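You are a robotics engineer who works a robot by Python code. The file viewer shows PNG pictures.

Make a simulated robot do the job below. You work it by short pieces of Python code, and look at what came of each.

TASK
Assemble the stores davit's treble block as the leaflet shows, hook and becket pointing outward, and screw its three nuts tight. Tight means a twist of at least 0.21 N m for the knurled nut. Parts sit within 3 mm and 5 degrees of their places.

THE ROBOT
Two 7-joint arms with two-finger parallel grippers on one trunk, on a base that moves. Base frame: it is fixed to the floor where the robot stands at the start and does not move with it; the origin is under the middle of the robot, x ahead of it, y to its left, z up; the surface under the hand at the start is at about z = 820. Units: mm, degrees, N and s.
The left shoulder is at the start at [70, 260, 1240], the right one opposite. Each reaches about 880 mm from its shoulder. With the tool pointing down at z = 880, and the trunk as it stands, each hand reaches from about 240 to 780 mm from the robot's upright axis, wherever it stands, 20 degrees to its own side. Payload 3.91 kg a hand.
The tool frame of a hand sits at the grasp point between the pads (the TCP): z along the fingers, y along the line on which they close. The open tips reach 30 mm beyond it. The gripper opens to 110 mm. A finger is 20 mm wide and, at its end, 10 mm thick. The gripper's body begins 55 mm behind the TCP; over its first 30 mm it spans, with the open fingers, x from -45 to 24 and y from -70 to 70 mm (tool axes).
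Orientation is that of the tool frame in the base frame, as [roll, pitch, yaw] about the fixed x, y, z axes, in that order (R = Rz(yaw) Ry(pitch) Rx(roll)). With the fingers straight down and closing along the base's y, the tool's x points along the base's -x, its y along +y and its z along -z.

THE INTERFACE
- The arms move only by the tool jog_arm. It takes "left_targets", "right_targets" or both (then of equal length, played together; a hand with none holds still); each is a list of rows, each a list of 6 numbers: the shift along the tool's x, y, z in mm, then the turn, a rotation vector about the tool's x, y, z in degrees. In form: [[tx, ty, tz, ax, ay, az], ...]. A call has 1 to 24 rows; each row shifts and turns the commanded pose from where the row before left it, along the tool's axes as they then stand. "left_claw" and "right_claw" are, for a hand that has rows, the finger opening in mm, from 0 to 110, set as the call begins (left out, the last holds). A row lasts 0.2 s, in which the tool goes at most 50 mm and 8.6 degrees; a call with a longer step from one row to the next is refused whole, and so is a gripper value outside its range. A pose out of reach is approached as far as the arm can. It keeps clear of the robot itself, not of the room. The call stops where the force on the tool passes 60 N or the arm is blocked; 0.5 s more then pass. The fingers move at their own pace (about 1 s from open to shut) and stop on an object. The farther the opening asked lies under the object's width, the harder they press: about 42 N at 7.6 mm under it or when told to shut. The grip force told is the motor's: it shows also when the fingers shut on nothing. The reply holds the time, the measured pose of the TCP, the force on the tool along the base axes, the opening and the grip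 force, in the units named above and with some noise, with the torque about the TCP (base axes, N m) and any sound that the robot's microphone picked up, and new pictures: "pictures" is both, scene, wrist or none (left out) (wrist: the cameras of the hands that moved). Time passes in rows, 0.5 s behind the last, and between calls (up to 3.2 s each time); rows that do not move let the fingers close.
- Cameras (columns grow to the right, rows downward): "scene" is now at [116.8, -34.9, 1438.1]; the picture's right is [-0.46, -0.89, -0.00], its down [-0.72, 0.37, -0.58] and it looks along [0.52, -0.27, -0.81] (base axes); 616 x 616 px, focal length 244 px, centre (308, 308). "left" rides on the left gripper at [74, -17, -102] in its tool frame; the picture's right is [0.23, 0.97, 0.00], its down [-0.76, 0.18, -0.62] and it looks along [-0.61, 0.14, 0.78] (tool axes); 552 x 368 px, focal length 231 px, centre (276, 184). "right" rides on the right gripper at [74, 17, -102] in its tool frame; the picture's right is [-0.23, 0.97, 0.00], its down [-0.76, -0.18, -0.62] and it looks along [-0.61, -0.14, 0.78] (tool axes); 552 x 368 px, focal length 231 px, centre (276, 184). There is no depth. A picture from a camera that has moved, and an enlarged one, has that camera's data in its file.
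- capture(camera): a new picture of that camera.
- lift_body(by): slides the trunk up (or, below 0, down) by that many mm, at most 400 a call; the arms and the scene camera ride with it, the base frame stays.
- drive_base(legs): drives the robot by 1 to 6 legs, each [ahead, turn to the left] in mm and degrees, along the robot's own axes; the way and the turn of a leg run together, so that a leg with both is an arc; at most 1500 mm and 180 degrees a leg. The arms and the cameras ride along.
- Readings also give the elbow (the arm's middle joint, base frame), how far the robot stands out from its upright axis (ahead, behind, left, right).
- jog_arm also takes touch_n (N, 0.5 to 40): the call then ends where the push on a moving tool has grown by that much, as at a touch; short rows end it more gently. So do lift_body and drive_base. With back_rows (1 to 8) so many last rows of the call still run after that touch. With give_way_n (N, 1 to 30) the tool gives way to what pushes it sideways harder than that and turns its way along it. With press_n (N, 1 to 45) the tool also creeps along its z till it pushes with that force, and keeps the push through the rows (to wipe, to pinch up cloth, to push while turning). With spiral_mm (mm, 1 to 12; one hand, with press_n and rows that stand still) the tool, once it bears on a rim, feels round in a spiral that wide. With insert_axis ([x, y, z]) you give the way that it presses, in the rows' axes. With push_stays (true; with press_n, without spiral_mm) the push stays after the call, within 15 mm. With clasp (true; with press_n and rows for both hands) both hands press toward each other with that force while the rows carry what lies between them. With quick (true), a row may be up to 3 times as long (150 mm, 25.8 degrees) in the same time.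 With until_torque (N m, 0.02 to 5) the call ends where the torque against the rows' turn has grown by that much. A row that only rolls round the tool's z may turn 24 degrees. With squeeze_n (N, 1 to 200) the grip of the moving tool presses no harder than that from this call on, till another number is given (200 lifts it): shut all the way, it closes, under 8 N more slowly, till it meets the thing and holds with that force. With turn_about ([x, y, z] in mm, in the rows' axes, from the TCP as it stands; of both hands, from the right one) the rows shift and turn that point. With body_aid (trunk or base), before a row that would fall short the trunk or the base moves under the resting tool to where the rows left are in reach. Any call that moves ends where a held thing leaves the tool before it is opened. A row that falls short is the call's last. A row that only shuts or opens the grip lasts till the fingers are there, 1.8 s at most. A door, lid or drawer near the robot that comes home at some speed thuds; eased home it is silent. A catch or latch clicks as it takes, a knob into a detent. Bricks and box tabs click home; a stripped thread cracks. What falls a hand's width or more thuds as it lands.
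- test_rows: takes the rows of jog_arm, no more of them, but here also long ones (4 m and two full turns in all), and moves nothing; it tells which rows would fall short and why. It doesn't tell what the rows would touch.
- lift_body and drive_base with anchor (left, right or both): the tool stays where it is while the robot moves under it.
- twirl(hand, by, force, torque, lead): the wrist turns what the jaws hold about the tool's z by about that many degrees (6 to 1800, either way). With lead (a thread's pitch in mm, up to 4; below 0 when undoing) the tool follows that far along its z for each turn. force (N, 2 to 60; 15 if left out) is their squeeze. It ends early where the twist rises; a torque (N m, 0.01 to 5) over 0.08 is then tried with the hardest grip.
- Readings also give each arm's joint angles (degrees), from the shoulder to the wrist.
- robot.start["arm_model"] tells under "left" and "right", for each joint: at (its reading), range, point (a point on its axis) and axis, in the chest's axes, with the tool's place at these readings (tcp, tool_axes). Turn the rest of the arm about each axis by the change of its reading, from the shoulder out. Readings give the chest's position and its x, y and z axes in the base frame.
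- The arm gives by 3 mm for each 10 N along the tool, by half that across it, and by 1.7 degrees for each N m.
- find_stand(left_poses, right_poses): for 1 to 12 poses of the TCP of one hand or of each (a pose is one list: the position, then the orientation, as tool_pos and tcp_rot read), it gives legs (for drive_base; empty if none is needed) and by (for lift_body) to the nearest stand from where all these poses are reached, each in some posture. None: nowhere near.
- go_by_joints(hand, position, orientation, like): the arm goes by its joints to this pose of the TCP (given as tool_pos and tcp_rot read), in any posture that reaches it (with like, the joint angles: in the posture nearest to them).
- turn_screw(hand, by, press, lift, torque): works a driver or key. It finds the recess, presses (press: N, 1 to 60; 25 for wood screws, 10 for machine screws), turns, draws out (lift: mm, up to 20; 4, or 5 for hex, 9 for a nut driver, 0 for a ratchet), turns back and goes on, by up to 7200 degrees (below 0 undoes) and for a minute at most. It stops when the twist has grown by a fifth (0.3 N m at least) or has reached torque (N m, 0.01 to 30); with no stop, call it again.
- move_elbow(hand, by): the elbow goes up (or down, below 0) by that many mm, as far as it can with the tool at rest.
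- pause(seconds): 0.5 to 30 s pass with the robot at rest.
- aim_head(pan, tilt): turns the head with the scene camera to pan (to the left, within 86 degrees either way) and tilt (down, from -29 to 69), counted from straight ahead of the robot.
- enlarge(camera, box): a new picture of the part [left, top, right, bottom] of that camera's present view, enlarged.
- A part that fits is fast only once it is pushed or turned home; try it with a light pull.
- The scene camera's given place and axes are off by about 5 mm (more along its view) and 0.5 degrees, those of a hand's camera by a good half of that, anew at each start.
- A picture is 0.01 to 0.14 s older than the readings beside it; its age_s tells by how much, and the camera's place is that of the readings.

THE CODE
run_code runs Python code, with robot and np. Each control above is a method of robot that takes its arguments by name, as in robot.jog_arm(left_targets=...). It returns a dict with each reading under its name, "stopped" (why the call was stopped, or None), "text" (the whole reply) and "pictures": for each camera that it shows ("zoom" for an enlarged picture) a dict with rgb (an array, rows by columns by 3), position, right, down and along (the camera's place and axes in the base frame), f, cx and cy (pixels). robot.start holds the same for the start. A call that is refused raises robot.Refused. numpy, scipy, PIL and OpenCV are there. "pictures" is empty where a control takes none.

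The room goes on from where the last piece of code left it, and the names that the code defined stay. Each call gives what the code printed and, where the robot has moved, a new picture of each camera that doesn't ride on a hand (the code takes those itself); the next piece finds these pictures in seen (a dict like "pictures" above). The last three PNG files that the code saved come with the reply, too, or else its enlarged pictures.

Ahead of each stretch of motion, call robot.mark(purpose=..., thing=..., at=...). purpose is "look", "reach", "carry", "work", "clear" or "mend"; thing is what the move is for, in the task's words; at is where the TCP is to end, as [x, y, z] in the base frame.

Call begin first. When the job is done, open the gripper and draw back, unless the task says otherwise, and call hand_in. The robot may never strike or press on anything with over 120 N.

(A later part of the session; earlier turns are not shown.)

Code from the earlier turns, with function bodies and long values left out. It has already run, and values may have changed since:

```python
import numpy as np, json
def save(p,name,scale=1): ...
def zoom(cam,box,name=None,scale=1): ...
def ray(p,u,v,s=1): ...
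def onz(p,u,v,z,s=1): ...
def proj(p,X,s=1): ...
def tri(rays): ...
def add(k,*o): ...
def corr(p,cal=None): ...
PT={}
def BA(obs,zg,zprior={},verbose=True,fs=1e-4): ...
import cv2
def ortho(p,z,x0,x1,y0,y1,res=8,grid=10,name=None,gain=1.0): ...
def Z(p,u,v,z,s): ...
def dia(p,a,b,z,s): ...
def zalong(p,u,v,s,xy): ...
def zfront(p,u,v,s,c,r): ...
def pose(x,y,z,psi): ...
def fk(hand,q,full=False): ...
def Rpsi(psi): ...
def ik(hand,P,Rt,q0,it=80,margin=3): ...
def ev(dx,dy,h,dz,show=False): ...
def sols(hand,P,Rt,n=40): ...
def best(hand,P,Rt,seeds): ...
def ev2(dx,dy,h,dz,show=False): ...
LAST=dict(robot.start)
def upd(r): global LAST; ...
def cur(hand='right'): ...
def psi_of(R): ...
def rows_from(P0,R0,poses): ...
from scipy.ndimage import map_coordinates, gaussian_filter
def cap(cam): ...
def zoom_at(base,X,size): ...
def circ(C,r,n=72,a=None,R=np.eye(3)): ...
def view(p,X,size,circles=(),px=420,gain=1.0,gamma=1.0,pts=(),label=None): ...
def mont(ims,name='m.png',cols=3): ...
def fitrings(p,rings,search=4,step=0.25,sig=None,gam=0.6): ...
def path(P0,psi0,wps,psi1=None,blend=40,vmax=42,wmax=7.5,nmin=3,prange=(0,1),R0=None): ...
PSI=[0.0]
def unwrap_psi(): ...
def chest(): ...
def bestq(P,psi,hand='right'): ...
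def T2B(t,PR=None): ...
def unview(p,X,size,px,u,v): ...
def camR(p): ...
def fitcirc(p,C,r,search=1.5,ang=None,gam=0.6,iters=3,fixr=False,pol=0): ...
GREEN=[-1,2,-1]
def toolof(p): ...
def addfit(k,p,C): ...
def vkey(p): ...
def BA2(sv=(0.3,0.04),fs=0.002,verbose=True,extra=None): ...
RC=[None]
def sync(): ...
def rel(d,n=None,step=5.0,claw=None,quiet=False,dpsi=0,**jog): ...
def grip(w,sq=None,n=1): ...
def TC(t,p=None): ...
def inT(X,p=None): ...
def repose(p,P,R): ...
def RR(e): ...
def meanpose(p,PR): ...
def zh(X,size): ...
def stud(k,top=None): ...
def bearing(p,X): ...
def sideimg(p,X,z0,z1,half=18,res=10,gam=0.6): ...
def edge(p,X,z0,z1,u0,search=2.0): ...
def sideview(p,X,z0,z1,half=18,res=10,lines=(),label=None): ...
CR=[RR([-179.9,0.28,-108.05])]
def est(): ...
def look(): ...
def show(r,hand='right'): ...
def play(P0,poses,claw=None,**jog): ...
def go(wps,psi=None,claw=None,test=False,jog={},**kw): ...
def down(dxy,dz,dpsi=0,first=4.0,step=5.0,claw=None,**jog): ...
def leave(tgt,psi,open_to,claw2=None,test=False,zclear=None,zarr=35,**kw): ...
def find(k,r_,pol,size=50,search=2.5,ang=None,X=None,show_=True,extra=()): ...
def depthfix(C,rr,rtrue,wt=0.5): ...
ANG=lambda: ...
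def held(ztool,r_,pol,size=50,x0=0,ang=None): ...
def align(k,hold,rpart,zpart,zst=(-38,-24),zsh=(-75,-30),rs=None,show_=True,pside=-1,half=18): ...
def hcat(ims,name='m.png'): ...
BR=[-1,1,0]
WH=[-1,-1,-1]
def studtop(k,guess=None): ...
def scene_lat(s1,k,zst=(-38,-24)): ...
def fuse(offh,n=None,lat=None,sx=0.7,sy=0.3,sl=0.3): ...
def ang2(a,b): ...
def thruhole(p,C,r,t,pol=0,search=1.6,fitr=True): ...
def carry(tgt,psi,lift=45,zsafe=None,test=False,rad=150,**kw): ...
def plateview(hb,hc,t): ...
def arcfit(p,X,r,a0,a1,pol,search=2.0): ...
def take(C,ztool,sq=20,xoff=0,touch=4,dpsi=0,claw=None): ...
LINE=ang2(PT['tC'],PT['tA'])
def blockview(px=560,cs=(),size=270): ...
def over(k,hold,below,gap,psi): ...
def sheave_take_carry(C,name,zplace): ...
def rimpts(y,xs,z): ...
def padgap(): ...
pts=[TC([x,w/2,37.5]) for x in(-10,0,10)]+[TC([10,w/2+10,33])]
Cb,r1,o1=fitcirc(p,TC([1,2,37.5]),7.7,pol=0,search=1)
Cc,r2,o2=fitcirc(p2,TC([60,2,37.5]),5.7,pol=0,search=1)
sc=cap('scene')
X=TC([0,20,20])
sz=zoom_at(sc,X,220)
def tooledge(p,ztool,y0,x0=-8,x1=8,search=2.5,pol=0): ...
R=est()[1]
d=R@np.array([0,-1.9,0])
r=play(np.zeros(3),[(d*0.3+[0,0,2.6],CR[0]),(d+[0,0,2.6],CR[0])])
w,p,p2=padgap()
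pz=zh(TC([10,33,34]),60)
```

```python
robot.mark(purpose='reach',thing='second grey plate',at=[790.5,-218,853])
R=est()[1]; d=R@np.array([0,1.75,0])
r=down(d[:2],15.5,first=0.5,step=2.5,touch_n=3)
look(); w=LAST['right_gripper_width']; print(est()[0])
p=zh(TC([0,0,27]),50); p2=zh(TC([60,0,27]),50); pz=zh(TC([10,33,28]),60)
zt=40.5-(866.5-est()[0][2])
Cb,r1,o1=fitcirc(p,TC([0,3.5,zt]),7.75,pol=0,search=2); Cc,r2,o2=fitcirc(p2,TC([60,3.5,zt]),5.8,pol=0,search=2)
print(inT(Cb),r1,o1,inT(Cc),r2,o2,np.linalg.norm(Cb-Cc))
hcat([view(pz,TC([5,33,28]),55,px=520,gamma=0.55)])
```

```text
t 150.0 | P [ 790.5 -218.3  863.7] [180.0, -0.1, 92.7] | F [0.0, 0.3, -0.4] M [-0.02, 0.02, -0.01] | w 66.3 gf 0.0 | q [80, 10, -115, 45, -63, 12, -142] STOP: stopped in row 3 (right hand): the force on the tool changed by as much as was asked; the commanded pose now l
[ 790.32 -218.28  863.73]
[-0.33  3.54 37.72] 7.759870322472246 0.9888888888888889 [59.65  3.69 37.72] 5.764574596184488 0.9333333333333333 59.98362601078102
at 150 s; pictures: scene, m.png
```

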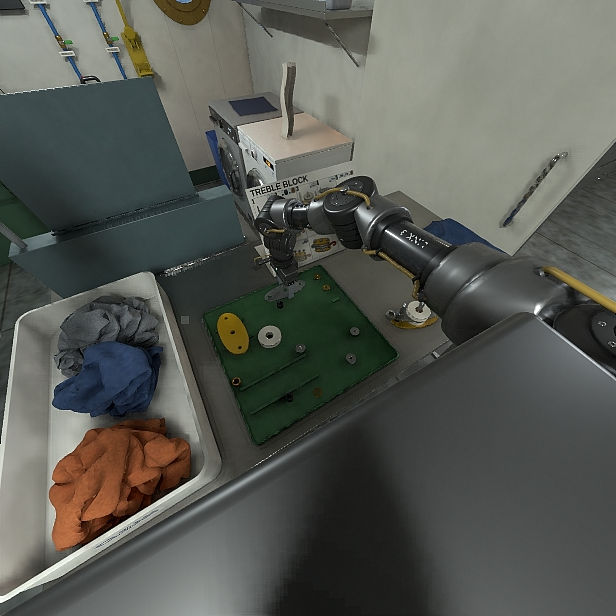

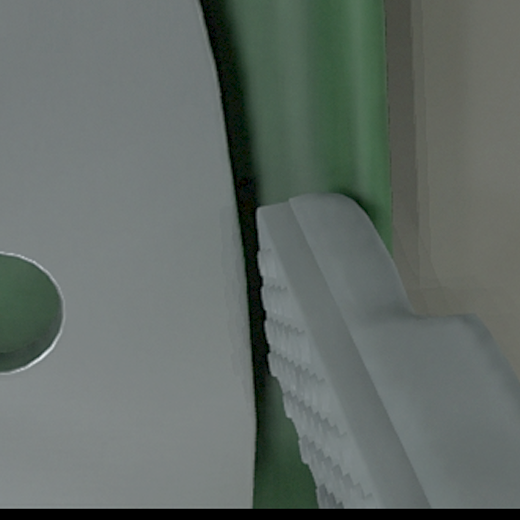

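```python
robot.mark(purpose='mend',thing='second grey plate, grasp where the rim leaves room',at=[795,-261,853])
R=est()[1]; d=R@np.array([-43.3,2.6,0]); d[2]=0
r=play(np.zeros(3),[(d*0.08+[0,0,4],CR[0]),(d*0.45+[0,0,5],CR[0]),(d*0.85+[0,0,5],CR[0]),(d+[0,0,3.5],CR[0]),(d+[0,0,1.5],CR[0])],claw=57)
def plate2(xb,y,zt,other=-60):
    look(); p=zh(TC([xb,y,zt]),50); p2=zh(TC([xb+other,y,zt]),50)
    for it in range(2):
        Cb,r1,o1=fitcirc(p,TC([xb,y,zt]),7.76,pol=0,search=2.5 if it==0 else 1); Cc,r2,o2=fitcirc(p2,TC([xb+other,y,zt]),5.77,pol=0,search=2.5 if it==0 else 1)
        L=np.linalg.norm(Cb-Cc); o=corr(RC[0])['position']; Cb=o+(Cb-o)*60/L; Cc=o+(Cc-o)*60/L; xb,y,zt=inT(Cb)
    hb,hc=inT(Cb),inT(Cc); print('mid',hb,'%.2f %.2f'%(r1,o1),'end',hc,'%.2f %.2f'%(r2,o2),'L %.2f'%L)
    return hb,hc,[view(p,Cb,30,[(Cb,7.76)],px=240,gamma=0.7),view(p2,Cc,30,[(Cc,5.77)],px=240,gamma=0.7)]
hb,hc,ims=plate2(43,1,39.2); w=LAST['right_gripper_width']
pz=zh(TC([10,27,34]),60)
hcat(ims+[view(pz,TC([5,27,34]),55,px=480,gamma=0.55,pts=[TC([x,w/2,hb[2]]) for x in(-10,0,10)]+[TC([x,w/2+10,31.5]) for x in(15,20,25)])])
```

```text
t 151.3 | P [ 796.4 -261.3  866.9] [180.0, -0.1, 92.7] | F [-0.8, -0.2, 0.3] M [-0.01, 0.0, 0.03] | w 57.2 gf 0.0 | q [80, 13, -117, 43, -62, 14, -146] 
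mid [42.94 -0.45 39.62] 7.74 0.97 end [-17.06  -0.61  39.62] 5.76 1.00 L 60.00
at 151 s; pictures: scene, m.png
```

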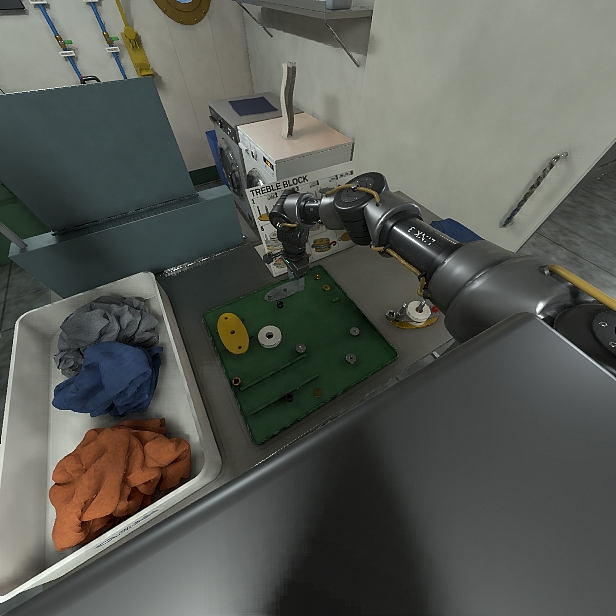

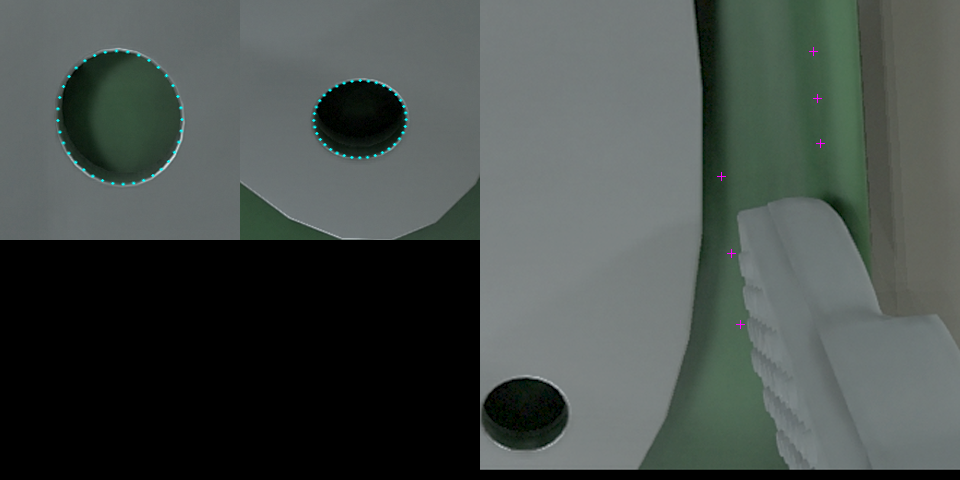

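```python
robot.mark(purpose='reach',thing='second grey plate',at=[795,-261,853])
R=est()[1]; d=R@np.array([0,-1.45,0]); z0=est()[0][2]
r=down(d[:2],15.2,first=1.2,step=3.5,touch_n=3)
look(); zt=39.6-(z0-est()[0][2]); print(zt)
hb,hc,ims=plate2(43,1,zt)
if hb[2]<27.5:
    r=grip(0,sq=60)
    hb,hc,ims=plate2(*hb)
hcat(ims+[view(zh(TC([10,0,26]),110),TC([10,0,26]),110,px=400,gamma=0.6)])
```

```text
t 153.0 | P [ 795.5 -262.9  852.7] [180.0, -0.1, 92.7] | F [0.0, -0.2, -0.7] M [0.03, 0.03, 0.0] | w 57.2 gf 0.1 | q [79, 13, -117, 42, -61, 14, -147] STOP: stopped in row 5 (right hand): the force on the tool changed by as much as was asked; the commanded pose now l
26.34836118173107
mid [44.27  1.15 27.43] 7.74 0.97 end [-15.73   1.01  27.43] 5.76 1.00 L 60.00
t 154.0 | P [ 795.3 -262.4  852.7] [179.9, 0.0, 92.7] | F [-1.3, 0.0, 1.5] M [0.03, -0.08, 0.0] | w 52.6 gf 41.9 | q [79, 13, -117, 42, -61, 14, -147] 
mid [44.19  0.37 27.56] 7.75 0.98 end [-15.8   -0.67  27.56] 5.76 1.00 L 60.00
at 154 s; pictures: scene, m.png
```

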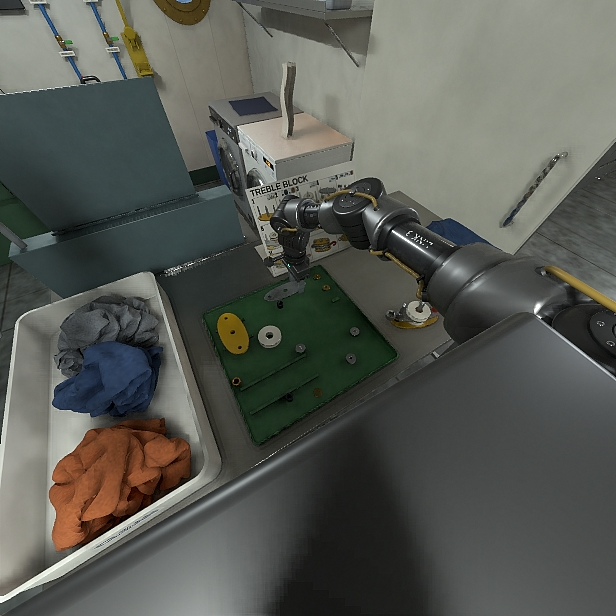

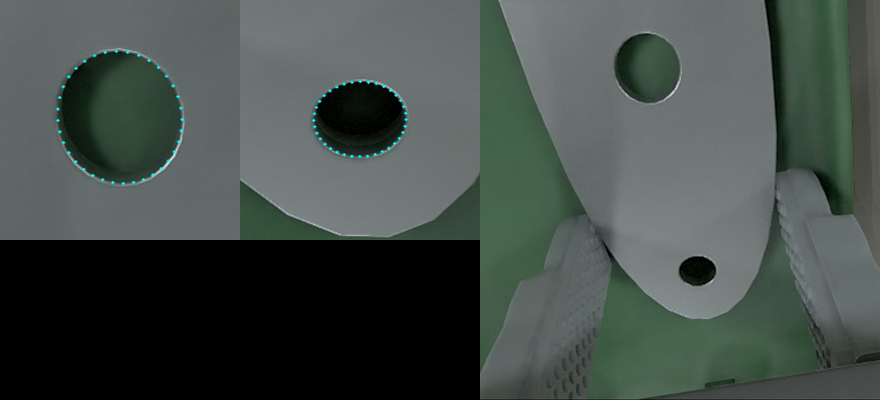

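```python
robot.mark(purpose='carry',thing='second grey plate',at=[787,-262,859])
R=est()[1]; d=R@np.array([0,-8,0]); d[2]=0
r=play(np.zeros(3),[(d*0.1+[0,0,2],CR[0]),(d*0.5+[0,0,5],CR[0]),(d+[0,0,7],CR[0])])
look(); p=zh(TC(hb),50); p2=zh(TC(hc),50)
Cb,r1,o1=fitcirc(p,TC(hb),7.76,pol=0,search=2); Cc,r2,o2=fitcirc(p2,TC(hc),5.77,pol=0,search=2)
print(inT(Cb),r1,o1,inT(Cc),r2,o2)
sc=cap('scene'); X=TC([44,0,27]); sz=zoom_at(sc,X,200)
Ha=TC(2*hb-hc)
hcat([view(zh(TC([10,0,26]),110),TC([10,0,26]),110,px=400,gamma=0.6),view(sz,X,190,[(Ha,5.77),(TC(hb),7.76),(TC(hc),5.77)],px=600,gamma=0.6)])
```

```text
t 155.1 | P [ 786.3 -261.6  859.9] [179.9, 0.0, 92.7] | F [1.0, -0.4, -1.8] M [-0.06, 0.0, -0.05] | w 52.6 gf 41.9 | q [80, 15, -116, 48, -62, 11, -144] 
[44.81  0.59 27.56] 7.66301766602789 0.9 [-16.5   -0.84  27.56] 5.980455320296276 0.9333333333333333
at 155 s; pictures: scene, m.png
```

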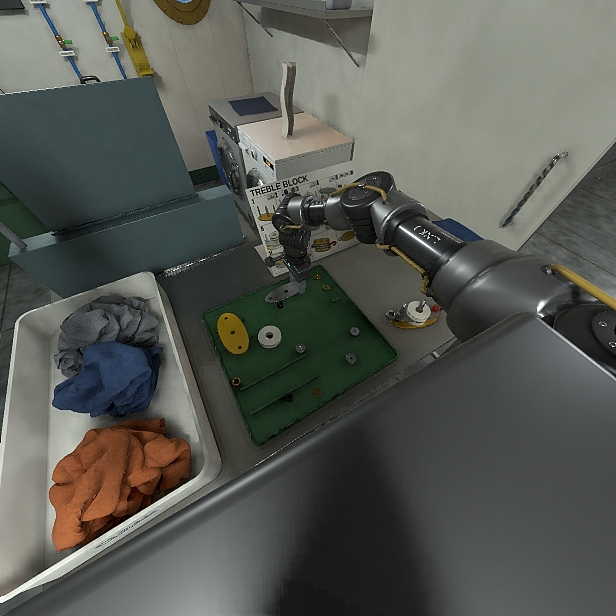

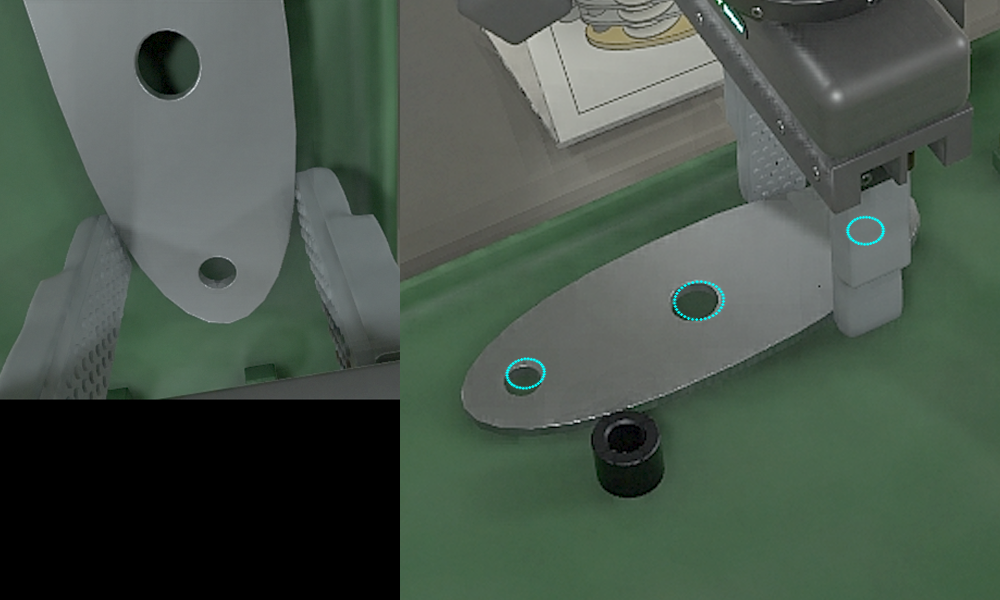

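```python
robot.mark(purpose='mend',thing='second grey plate, grip anew at its middle',at=[785,-218,853])
r=down([0,0],7.3,first=3.5,step=4,touch_n=4)
R=est()[1]; d=R@np.array([44.3,0.4,0]); d[2]=0; PSI[0]-=0.9; R2=Rpsi(PSI[0])
r=play(np.zeros(3),[(np.zeros(3),CR[0]),(d*0.1+[0,0,2],CR[0]),(d*0.45+[0,0,3],R2),(d*0.85+[0,0,3],R2),(d+[0,0,2],R2)],claw=67)
hb,hc,ims=plate2(0,0,29.5,other=60)
hcat(ims+[view(zh(TC([10,0,26]),110),TC([10,0,26]),110,px=400,gamma=0.6)])
```

```text
t 155.8 | P [ 786.5 -260.8  854.4] [179.9, -0.1, 92.7] | F [0.1, -0.2, -0.9] M [0.04, -0.01, 0.0] | w 52.5 gf 41.9 | q [80, 15, -116, 47, -61, 11, -145] 
t 157.4 | P [ 785.9 -218.7  855.9] [180.0, -0.1, 92.0] | F [-0.3, 0.3, 0.0] M [0.0, 0.01, -0.03] | w 67.2 gf 0.1 | q [79, 11, -115, 46, -62, 10, -141] 
mid [ 0.4   0.12 29.65] 7.77 0.99 end [60.39  0.17 29.65] 5.78 0.91 L 60.00
at 157 s; pictures: scene, m.png
```

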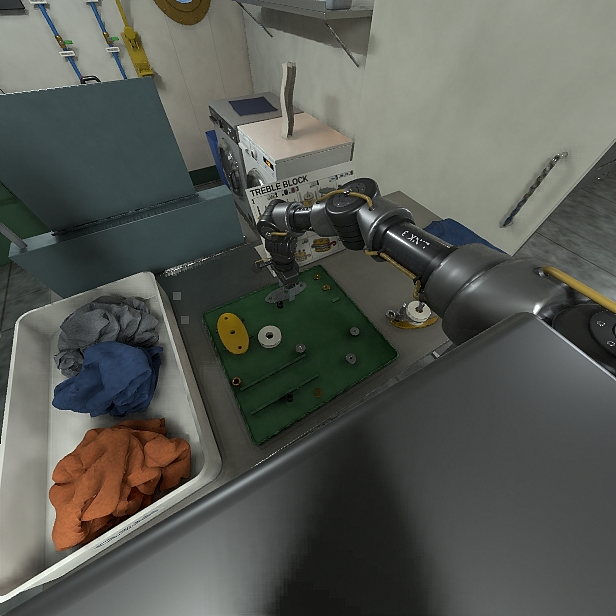

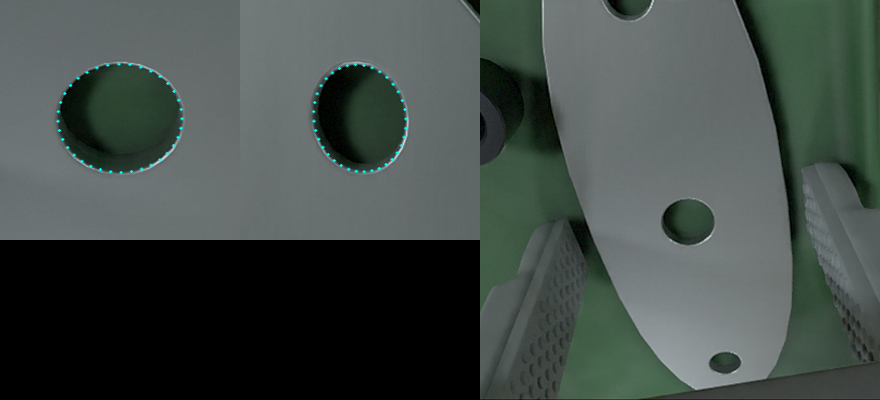

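```python
robot.mark(purpose='reach',thing='second grey plate',at=[786,-218,852.5])
r=down([0,0],3.5,first=3.5)
r=grip(0,sq=35)
hb,hc,ims=plate2(0.4,0,26.2,other=60)
def plate_over(hb,hc,t,name,zplace,tk='tA'):
    ps=LINE+180+np.degrees(np.arctan2(hc[1]-hb[1],hc[0]-hb[0])); print('psi',ps)
    robot.mark(purpose='carry',thing=name,at=[496,-545,zplace])
    r=carry(over('tB',hb,t,7,ps),ps,rad=200)
def plate_align(hb,hc,t,rr=(7.76,5.77)):
    look(); sc=cap('scene'); s1=zoom_at(sc,PT['tB'],160); p=zh(TC(hb),50); p2=zh(TC(hc),50)
    Cb,r1,o1=fitcirc(p,TC(hb),rr[0],pol=0,search=0.8); Cc,r2,o2=fitcirc(p2,TC(hc),rr[1],pol=0,search=0.8); print('holes now',inT(Cb),r1,o1,inT(Cc),r2,o2)
    Hb,Hc=TC(hb),TC(hc); Ha=2*Hb-Hc
    print('by poses B',Hb-PT['tB'],'A',Hc-PT['tA'])
    hs=[(Ha,rr[1],(0,255,0)),(Hb,rr[0],(0,255,0)),(Hc,rr[1],(0,255,0))]; g=np.array([-1.9,-0.4,0])
    hcat([view(p,Hb,30,hs+[(PT['tB']+g,3)],px=330,gamma=0.6),view(p2,Hc,24,hs+[(PT['tA']+g,3)],px=330,gamma=0.6),view(s1,PT['tB'],170,hs+stud('tA')[:2]+stud('tB')[:2]+stud('tC')[:2],px=520,gamma=0.7)])
    return s1,p,p2
if hb[2]<27 and 55<LAST['right_gripper_width']<60:
    plate_over(hb,hc,4.5,'second grey plate',896)
    s1,p,p2=plate_align(hb,hc,4)
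```

```text
t 157.9 | P [ 785.8 -218.1  853.7] [180.0, -0.1, 92.0] | F [0.5, 1.0, 2.7] M [0.0, 0.14, 0.01] | w 67.2 gf 0.0 | q [79, 10, -115, 46, -62, 10, -141] 
t 158.8 | P [ 785.8 -218.5  853.7] [180.0, -0.1, 92.0] | F [-0.2, -0.1, 3.7] M [-0.01, 0.01, 0.02] | w 57.4 gf 33.5 | q [79, 10, -115, 46, -62, 10, -141] 
mid [ 0.45 -0.16 27.63] 7.77 1.00 end [60.45 -0.09 27.63] 5.77 0.93 L 60.00
at 159 s; pictures: scene, 376_zoom.png, 377_zoom.png
```

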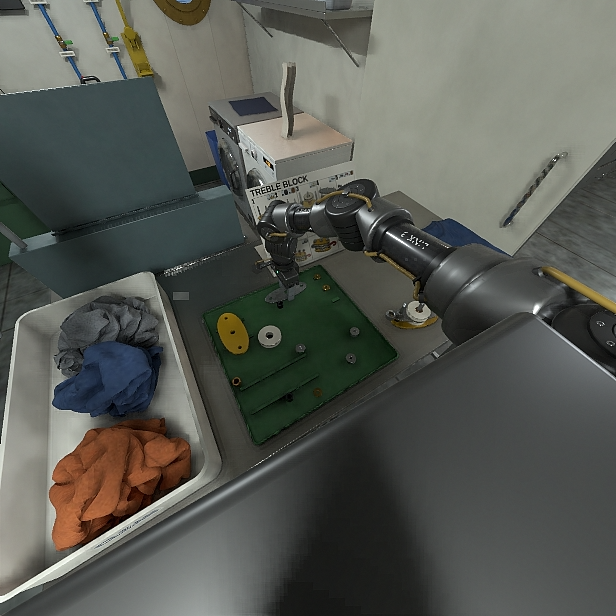

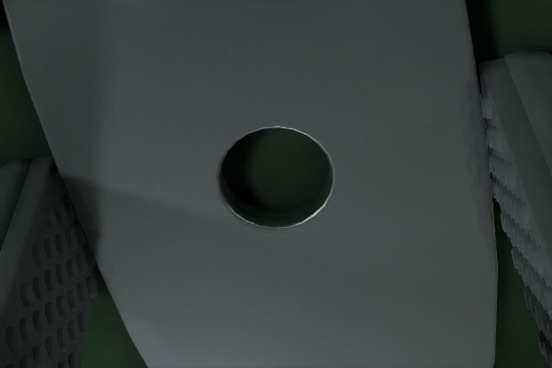

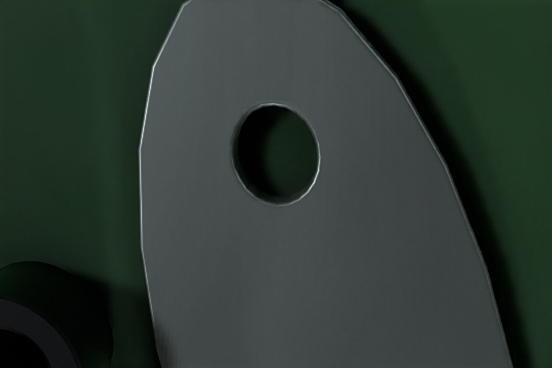

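```python
plate_over(hb,hc,4.5,'second grey plate',897)
s1,p,p2=plate_align(hb,hc,4)
```

```text
psi 251.94092764023375
t 162.0 | P [ 493.9 -546.2  951.7] [179.9, 0.2, 72.2] | F [0.3, -0.9, -2.4] M [-0.01, -0.02, 0.02] | w 57.4 gf 33.2 | q [89, 83, -107, 111, -73, -6, -135] 
holes now [ 0.5  -0.17 27.63] 7.78054999239692 0.7888888888888889 [60.53 -0.12 27.63] 5.814281236699862 0.8333333333333334
by poses B [-2.62 -0.65  9.5 ] A [-2.69 -0.46  9.45]
at 162 s; pictures: scene, m.png
```

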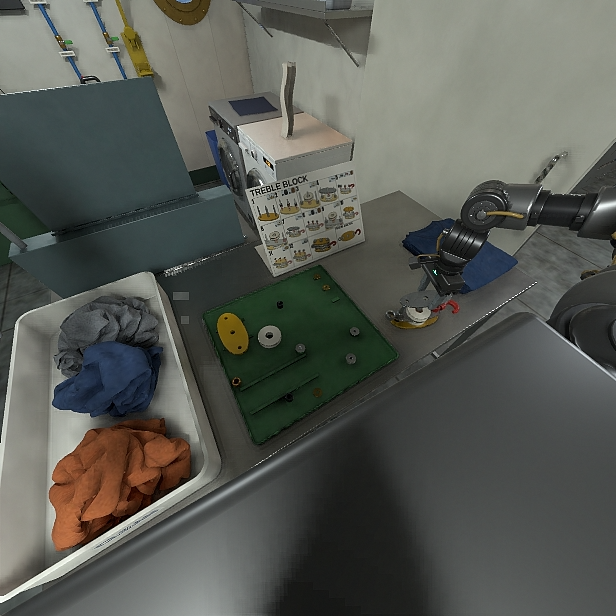

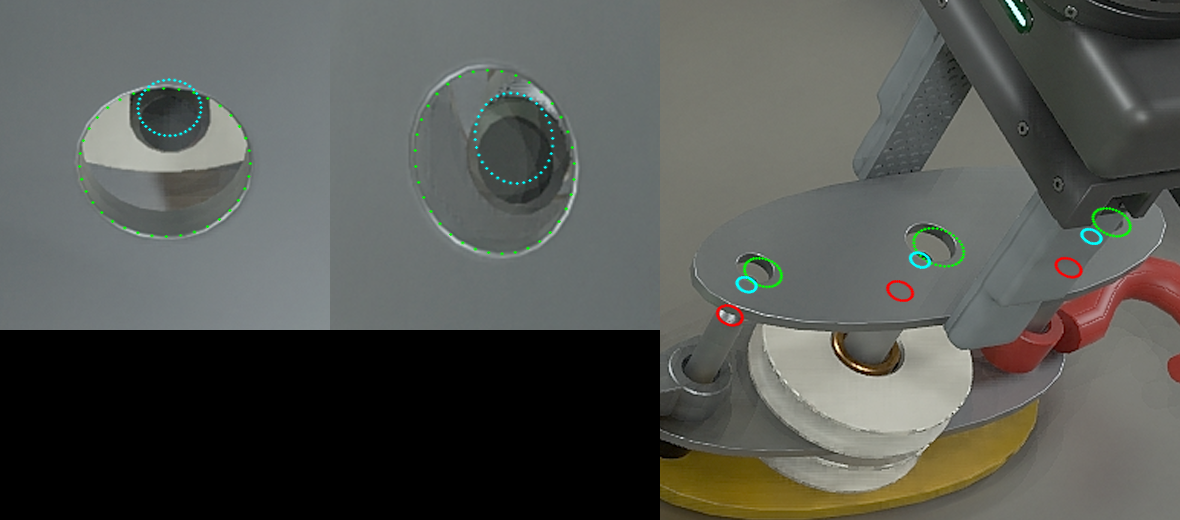

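```python
def plate_fit(hb,hc,s1,p,p2,gA,gB,rr=(7.7,5.7),zsA=(-36,-28),zsB=(-42,-36)):
    Hb,Hc=TC(hb),TC(hc)
    Ta,ra,oa=fitcirc(p2,PT['tA']+gA,3.0,search=0.8,pol=0,ang=np.radians(np.linspace(120,360,50)),fixr=True)
    Tb,rb,ob=fitcirc(p,PT['tB']+gB-[0,0,1],4.0,search=1.2,pol=1,ang=np.radians(np.linspace(170,310,50)),fixr=True)
    oA=(Hc-Ta)[:2];oB=(Hb-Tb)[:2]; print('A',oA,oa,'B',oB,ob)
    Sa,r1,o1=fitcirc(s1,Hc+[1.8,0,0],rr[1],pol=0,search=1.8); Sb,r2,o2=fitcirc(s1,Hb+[1.8,0,0],rr[0],pol=0,search=1.8)
    for k,S_,zs,o in(('tA',Sa,zsA,oA),('tB',Sb,zsB,oB)):
        us,n=scene_lat(s1,k,zs); print(k,'lat scene %.2f hand %.2f'%((S_-PT[k])[:2]@n-us,o@n),n)
    hcat([view(p,Hb,30,[(Tb,4)],px=280,gamma=0.7),view(p2,Hc,24,[(Ta,3)],px=280,gamma=0.7),view(s1,Sa,30,[(Sa,r1)],px=280),view(s1,Sb,30,[(Sb,r2)],px=280)])
    return oA,oB
oA,oB=plate_fit(hb,hc,s1,p,p2,np.array([-2.4,-1.25,0]),np.array([-2.2,-1.0,0]))
```

```text
A [-0.09  1.15] 1.0 B [-0.05  0.99] 1.0
  scene stud 0.38 width 9.90
tA lat scene -0.53 hand -0.48 [-0.88 -0.48]
  scene stud 0.60 width 16.75
tB lat scene -0.68 hand -0.36 [-0.91 -0.41]
at 162 s; pictures: m.png
```

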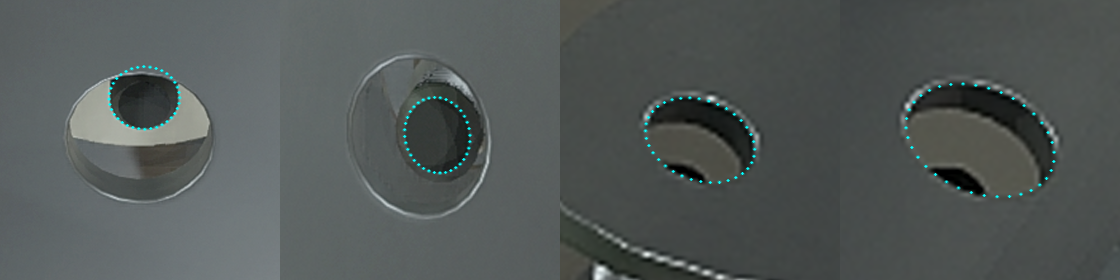

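```python
r=down([0,-1.1],54.0,first=3,touch_n=7); look(); zb=TC(hb)[2]; print('plate top z',zb)
if zb<874:
    x,y,z=PT['sp3']
    robot.mark(purpose='reach',thing='third spacer',at=[x,y,z+24])
    r=leave([x,y,z+50],252,68)
    look(); C,rr,ok,im,p=find('sp3',10.45,GREEN,search=3)
    im2,sb=blockview(600)
    hcat([im,im2])
```

```text
t 164.7 | P [ 494.9 -546.5  899.5] [179.9, 0.3, 72.1] | F [-0.5, -0.2, -0.9] M [-0.09, 0.06, -0.01] | w 57.4 gf 33.5 | q [81, 80, -110, 106, -62, -9, -138] 
plate top z 871.3269352347639
t 168.7 | P [451.1 -71.9 888.4] [-179.7, 0.0, 72.0] | F [0.5, 0.3, -0.2] M [-0.02, 0.01, 0.01] | w 68.5 gf 0.1 | q [83, 0, -118, 125, -69, -21, -39] 
sp3 off [ 0.01 -1.43  0.  ] r 10.35 ok 0.98 tool [-0.74  0.78 48.89]
at 169 s; pictures: scene, m.png
```

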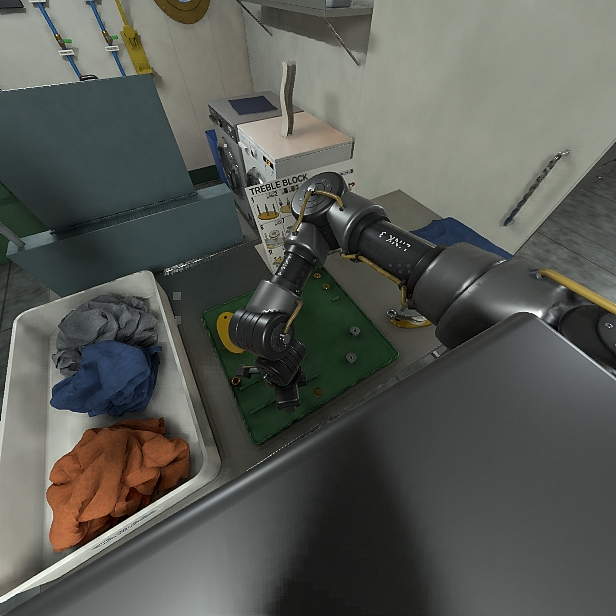

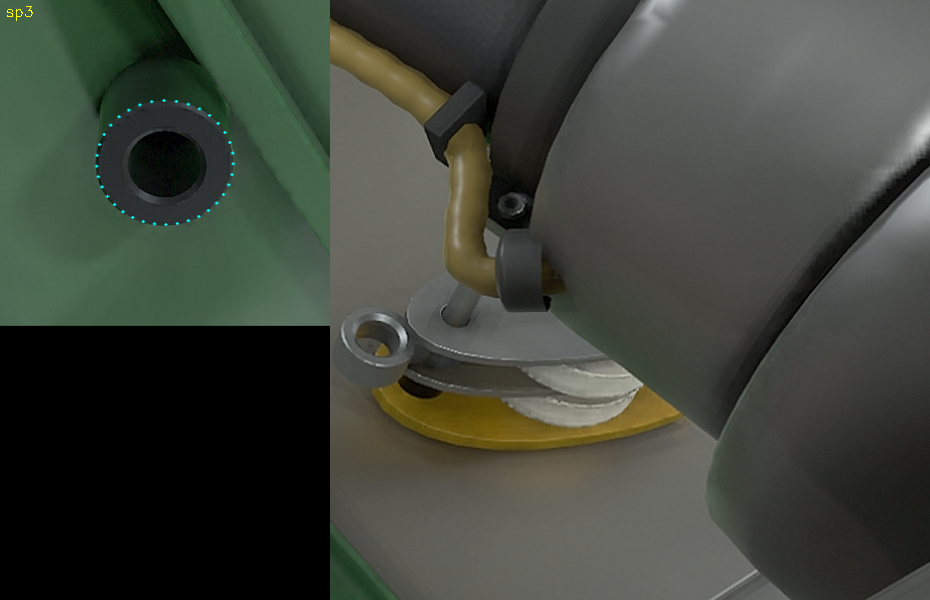

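```python
r=take(depthfix(C,rr,10.45),23.8,sq=20,claw=33)
if r['stopped']: r=grip(0,sq=20)
hold,rr,im=held(23.8,10.45,GREEN)
if 17<LAST['right_gripper_width']<21.5:
    robot.mark(purpose='carry',thing='third spacer',at=[477.5,-602,912])
    r=carry(over('tC',hold,17,8,252),252)
    off,im2=align('tC',hold,10.5,(-14,-8),zst=(-38,-25),zsh=(-38,-27)); dB,im1=studtop('tB'); offB=(TC(hold)-PT['tC']-dB)[:2]; print('by B',offB)
    im3,sb=blockview(560)
    hcat([im,im2,im3])
```

```text
take [  0.27  -1.2  -25.78]
t 170.3 | P [451.5 -71.9 862.1] [-179.9, 0.3, 72.3] | F [0.0, 0.2, 0.8] M [-0.01, 0.02, 0.0] | w 33.4 gf 0.0 | q [80, 1, -120, 121, -68, -24, -43] 
t 171.9 | P [451.9 -71.7 862.3] [-179.9, 0.3, 72.3] | F [-0.2, -0.1, 0.2] M [0.03, -0.01, -0.01] | w 19.6 gf 20.1 | q [80, 1, -120, 121, -68, -24, -43] 
held [ 0.25 -0.2  23.8 ] r 10.45 ok 0.98
t 175.6 | P [ 476.5 -602.9  964.6] [-179.9, 0.0, 72.2] | F [-0.5, -0.3, -0.7] M [0.03, 0.03, -0.04] | w 19.6 gf 20.3 | q [100, 89, -115, 104, -76, -3, -147] 
  part by hand 1.79 by edge 0.01 (0.90)
   scene stud 0.15 width 9.95 part 0.01
   right stud 0.30 width 10.85 part 0.81
  offset [-0.14  0.78] by poses [-1.53 -1.02] z of part top over stud 25.4
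  top tB [-1.92 -1.32] [-1.91 -1.25] r 2.98 ok 0.90
by B [0.38 0.23]
at 176 s; pictures: scene, m.png
```

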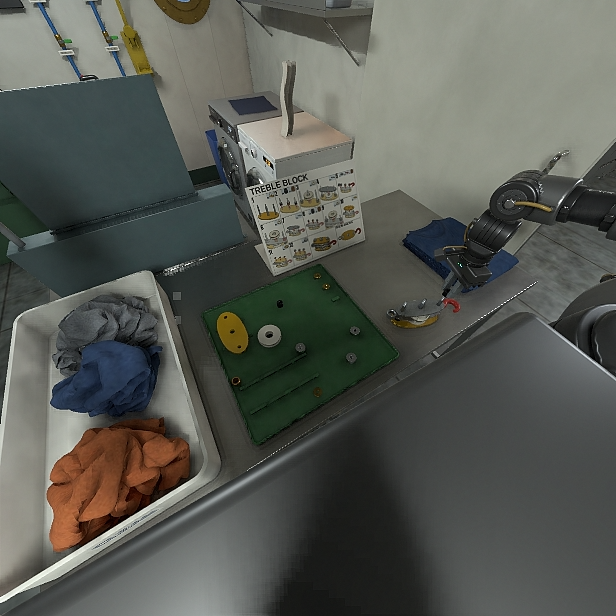

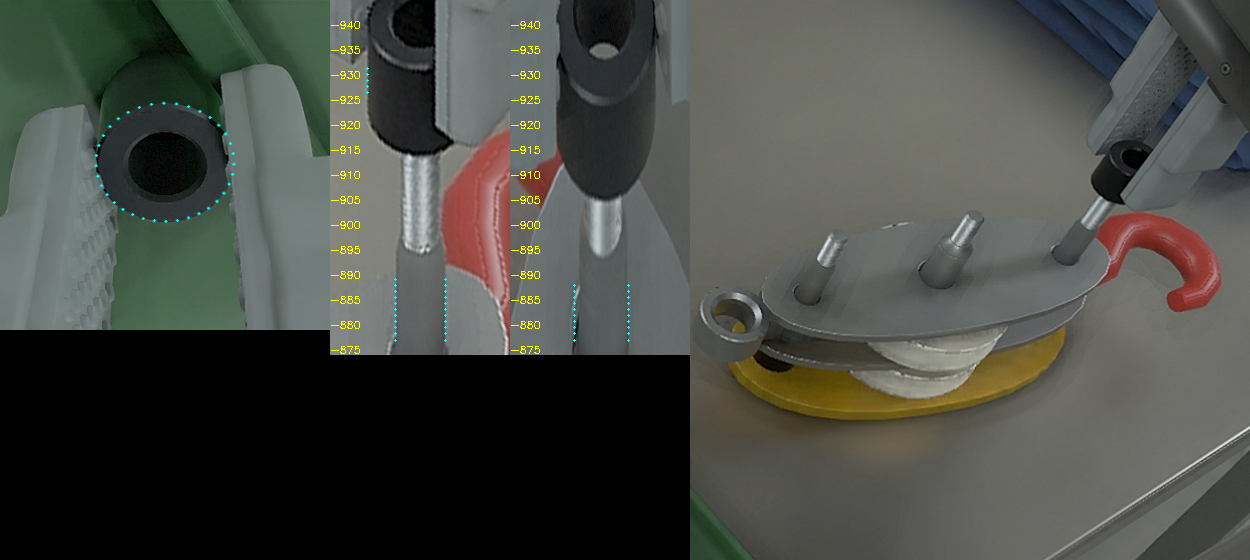

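```python
r=down([-0.15,-0.25],52.3,touch_n=6); look(); zb=TC(hold)[2]; print('spacer top z',zb)
if zb<891:
    x,y,z=PT['sp4']
    robot.mark(purpose='reach',thing='fourth spacer',at=[x,y,z+22])
    r=leave([x,y,z+45],252,34)
    look(); C,rr,ok,im0,p=find('sp4',10.45,GREEN,search=3.5)
    if ok>0.7 and abs(rr-10.45)<0.3:
        r=take(depthfix(C,rr,10.45),22,sq=20)
        hold,rr,im=held(22,10.45,GREEN)
        if 17<LAST['right_gripper_width']<21.5:
            robot.mark(purpose='carry',thing='fourth spacer',at=[515,-488,910])
            r=carry(over('tA',hold,17,8,252),252)
            off,im2=align('tA',hold,10.5,(-14,-8),zst=(-36,-25),zsh=(-36,-27))
            im3,sb=blockview(480)
            hcat([im,im2,im3])
    else: hcat([im0])
```

```text
t 178.2 | P [ 476.2 -603.5  912.6] [-179.9, 0.0, 72.2] | F [0.0, 0.3, 2.5] M [0.06, 0.07, -0.01] | w 19.5 gf 20.1 | q [93, 86, -119, 101, -64, -4, -148] 
spacer top z 889.0703043574002
t 182.6 | P [ 739.  -170.2  882.2] [-179.8, 0.1, 72.2] | F [-0.7, 0.2, -0.8] M [-0.02, -0.03, 0.01] | w 33.8 gf 0.1 | q [83, 14, -112, 68, -65, 2, -105] 
sp4 off [ 0.55 -1.45  0.  ] r 10.31 ok 1.00 tool [-2.91  2.93 43.14]
take [  1.59  -4.09 -22.09]
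t 184.0 | P [ 740.9 -174.8  860.4] [-179.9, 0.0, 72.2] | F [-0.8, 0.1, -0.2] M [0.01, -0.01, 0.03] | w 33.8 gf 0.0 | q [81, 13, -113, 65, -63, 3, -108] 
t 185.5 | P [ 740.2 -175.4  860.5] [-179.9, 0.1, 72.2] | F [-0.1, -0.2, 0.2] M [0.0, -0.01, 0.01] | w 18.7 gf 19.9 | q [81, 13, -113, 65, -63, 2, -107] 
held [-0.28 -0.22 22.  ] r 10.51 ok 0.92
t 188.6 | P [ 515.8 -487.6  962.2] [-179.9, 0.0, 72.2] | F [-0.2, -0.4, -0.8] M [-0.04, 0.04, -0.04] | w 18.7 gf 20.2 | q [96, 76, -113, 117, -74, -6, -121] 
  part by hand -0.20 by edge -1.12 (0.77)
   scene stud 0.30 width 9.85 part -1.12
   right stud 0.38 width 9.70 part -0.07
  offset [1.09 0.97] by poses [0.15 0.13] z of part top over stud 24.8
at 189 s; pictures: scene, m.png
```

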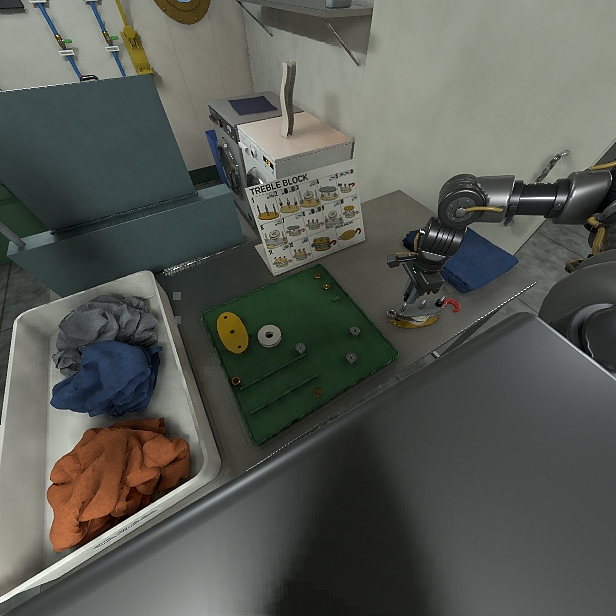

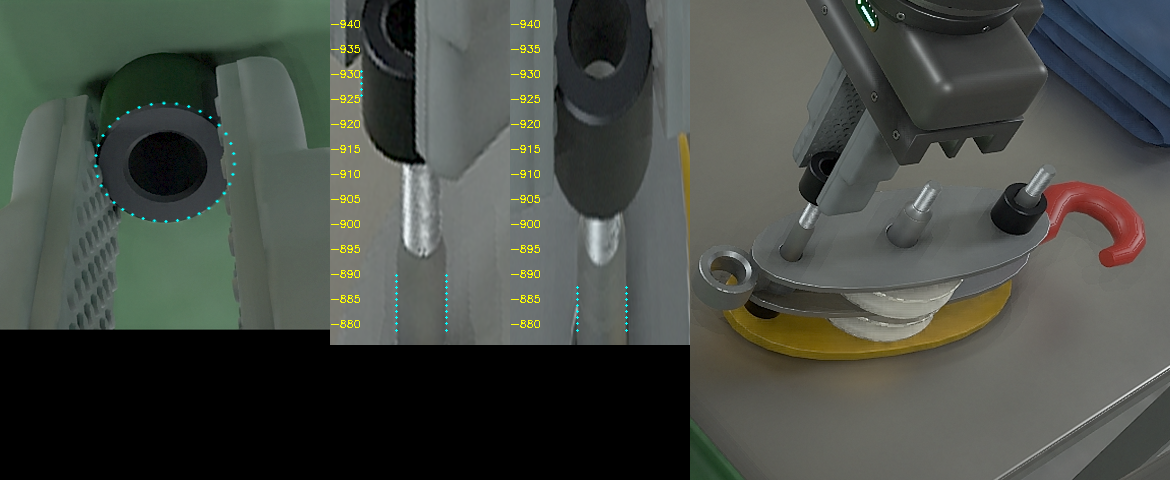

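```python
r=down(-off,51.7,touch_n=6); look(); zb=TC(hold)[2]; print('spacer top z',zb)
if zb<891:
    x,y,z=PT['bush3']
    robot.mark(purpose='reach',thing='third bush',at=[x,y-2.5,z+24])
    leave([x,y-2.5,z+47],272.9,33,test=True)
    r=leave([x,y-2.5,z+47],272.9,33)
    look(); C,rr,ok,im0,p=find('bush3',11,BR,search=3.5)
    pz=zh(C+[0,5,-5],80); o=ortho(pz,834,C[0]-40,C[0]+40,C[1]-25,C[1]+30,7,gain=1.8)
    hcat([im0,o])
```

```text
t 191.1 | P [ 514.  -488.8  911.9] [-179.9, 0.1, 72.2] | F [0.0, 0.0, 0.0] M [-0.04, 0.0, -0.01] | w 18.7 gf 20.4 | q [88, 74, -115, 113, -65, -10, -125] 
spacer top z 889.5153529603982
17 every row is in reach
t 195.4 | P [553.6  37.1 885. ] [-179.8, -0.2, 93.1] | F [0.8, -0.3, 0.2] M [-0.04, -0.02, 0.0] | w 32.9 gf 0.0 | q [83, -8, -113, 92, -67, -7, -82] 
bush3 off [-0.41 -2.36  0.  ] r 11.10 ok 0.89 tool [-0.39  0.72 45.94]
at 195 s; pictures: scene, m.png
```

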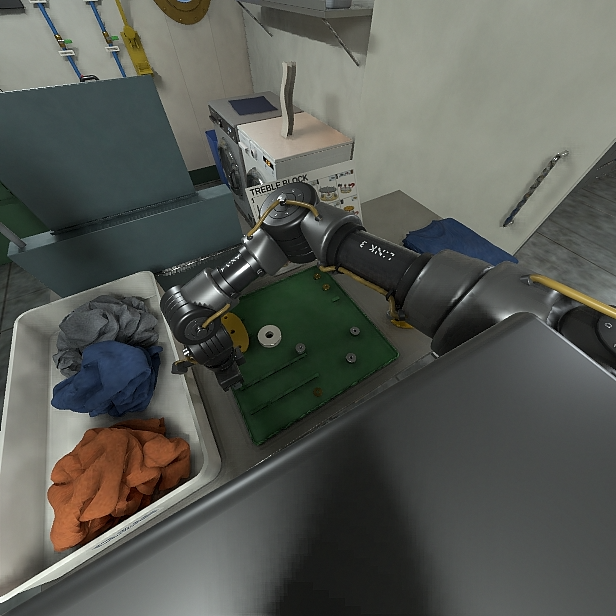

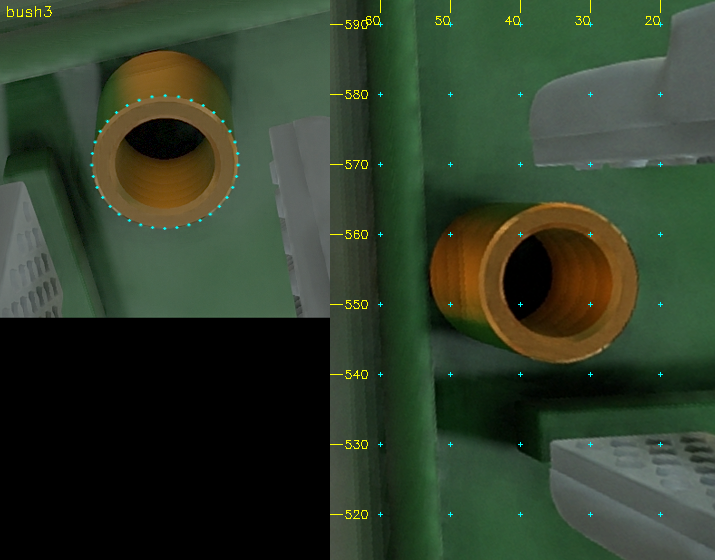

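```python
r=take(depthfix(C,rr,11.0),24,sq=20)
if r['stopped']: r=grip(0,sq=20)
hold,rr,im=held(24,11.0,BR)
if 18<LAST['right_gripper_width']<22.5:
    robot.mark(purpose='carry',thing='third bush',at=[496,-545,912])
    r=carry(over('tB',hold,17,8,252),252)
    off,im2=align('tB',hold,11.0,(-14,-8),zst=(-38,-29),zsh=(-40,-34)); dA,im1=studtop('tA'); offA=(TC(hold)-PT['tB']-dA)[:2]; print('by A',offA)
    hcat([im,im2,im1])
```

```text
take [  0.74   0.09 -21.29]
t 196.8 | P [553.6  38.4 864.1] [-179.8, -0.2, 93.1] | F [0.1, 0.4, -0.7] M [-0.02, 0.02, 0.01] | w 32.9 gf 0.0 | q [81, -8, -114, 89, -66, -8, -84] 
t 198.3 | P [553.7  38.  863.8] [-179.7, -0.1, 93.1] | F [-0.1, -0.3, 0.9] M [-0.03, 0.02, 0.01] | w 20.1 gf 21.0 | q [81, -8, -114, 89, -66, -8, -84] 
held [ 0.65 -0.08 24.  ] r 10.90 ok 0.77
t 202.1 | P [ 496.7 -546.3  963.9] [179.9, -0.1, 72.2] | F [-0.6, -0.1, -1.5] M [0.03, 0.03, -0.02] | w 20.1 gf 20.2 | q [104, 83, -120, 112, -74, -4, -134] 
  part by hand 0.17 by edge -0.81 (0.63)
   scene stud 0.40 width 13.95 part -0.81
   right stud 0.53 width 14.10 part -0.37
  offset [1.2  0.27] by poses [ 0.08 -0.59] z of part top over stud 24.9
  top tA [-1.32 -1.32] [-1.38 -1.33] r 2.97 ok 0.88
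by A [1.47 0.74]
at 202 s; pictures: scene, m.png
```

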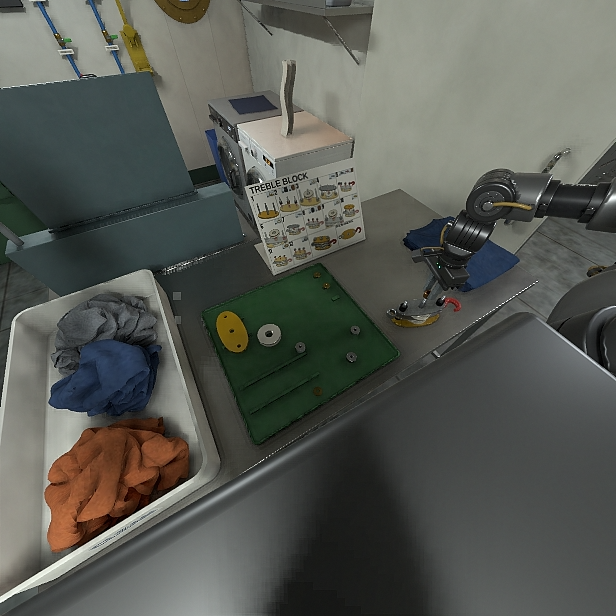

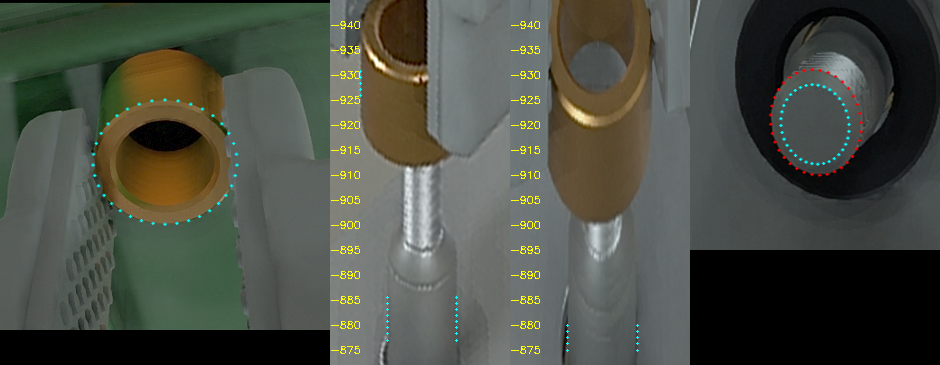

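```python
r=down([-1.3,-0.45],51.5,touch_n=6); look(); zb=TC(hold)[2]; print('bush top z',zb)
if zb<891:
    x,y,z=PT['sheaveC']
    robot.mark(purpose='reach',thing='third sheave',at=[x,y,z+15])
    r=leave([x,y,z+45],252,84)
    look(); C,rr,ok,im,p=find('sheaveC',34.6,WH,size=100,search=3.5,ang=np.radians(np.linspace(-80,80,60)+252),extra=[(0,11.5)])
    if ok>0.7 and abs(rr-34.6)<0.6:
        C=depthfix(C,rr,34.7,0.7)+[0,0,1.2]
        hold,off=sheave_take_carry(C,'third sheave',903)
    else: hcat([im])
```

```text
t 204.7 | P [ 494.1 -546.2  913.9] [179.9, 0.0, 72.2] | F [1.1, -0.8, 3.9] M [0.0, 0.05, -0.06] | w 20.1 gf 20.4 | q [96, 81, -123, 109, -64, -7, -136] 
bush top z 889.5724605478865
t 209.6 | P [642.5 -93.7 883. ] [-180.0, 0.1, 72.3] | F [0.6, -0.4, -0.5] M [0.0, 0.02, -0.02] | w 84.1 gf 0.0 | q [85, 10, -112, 91, -66, -5, -81] 
sheaveC off [ 0.13 -2.18  0.  ] r 34.98 ok 1.00 tool [-2.38  2.89 43.84]
[  2.2   -2.77 -27.85]
t 211.3 | P [644.5 -95.2 856.7] [-180.0, 0.0, 72.3] | F [0.2, 0.0, -0.3] M [0.01, 0.0, 0.02] | w 84.1 gf 0.0 | q [82, 10, -113, 88, -64, -6, -84] 
tips z 825.805162209674
t 212.5 | P [644.7 -95.5 856.4] [-180.0, 0.0, 72.3] | F [0.3, -0.6, -0.2] M [0.0, 0.0, 0.05] | w 68.3 gf 24.0 | q [82, 10, -113, 88, -64, -6, -84] 
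hold [ 0.52  0.13 15.3 ] 34.58860795105946 1.0
t 215.9 | P [ 495.3 -546.7  953.3] [-180.0, 0.0, 72.3] | F [-0.1, 0.3, 0.1] M [0.0, 0.0, 0.02] | w 68.3 gf 24.5 | q [96, 83, -115, 111, -72, -6, -135] 
  top tA [-1.44 -1.68] [-1.5  -1.69] r 2.95 ok 0.96
[0.3  1.43 0.  ] 11.44941314943912 0.8777777777777778
  lateral by hand -0.77 by scene 0.03
  hand [0.6  0.56] fused [ 0.23 -0.08]
top over stud 23.359164427159385
at 216 s; pictures: scene, m.png
```

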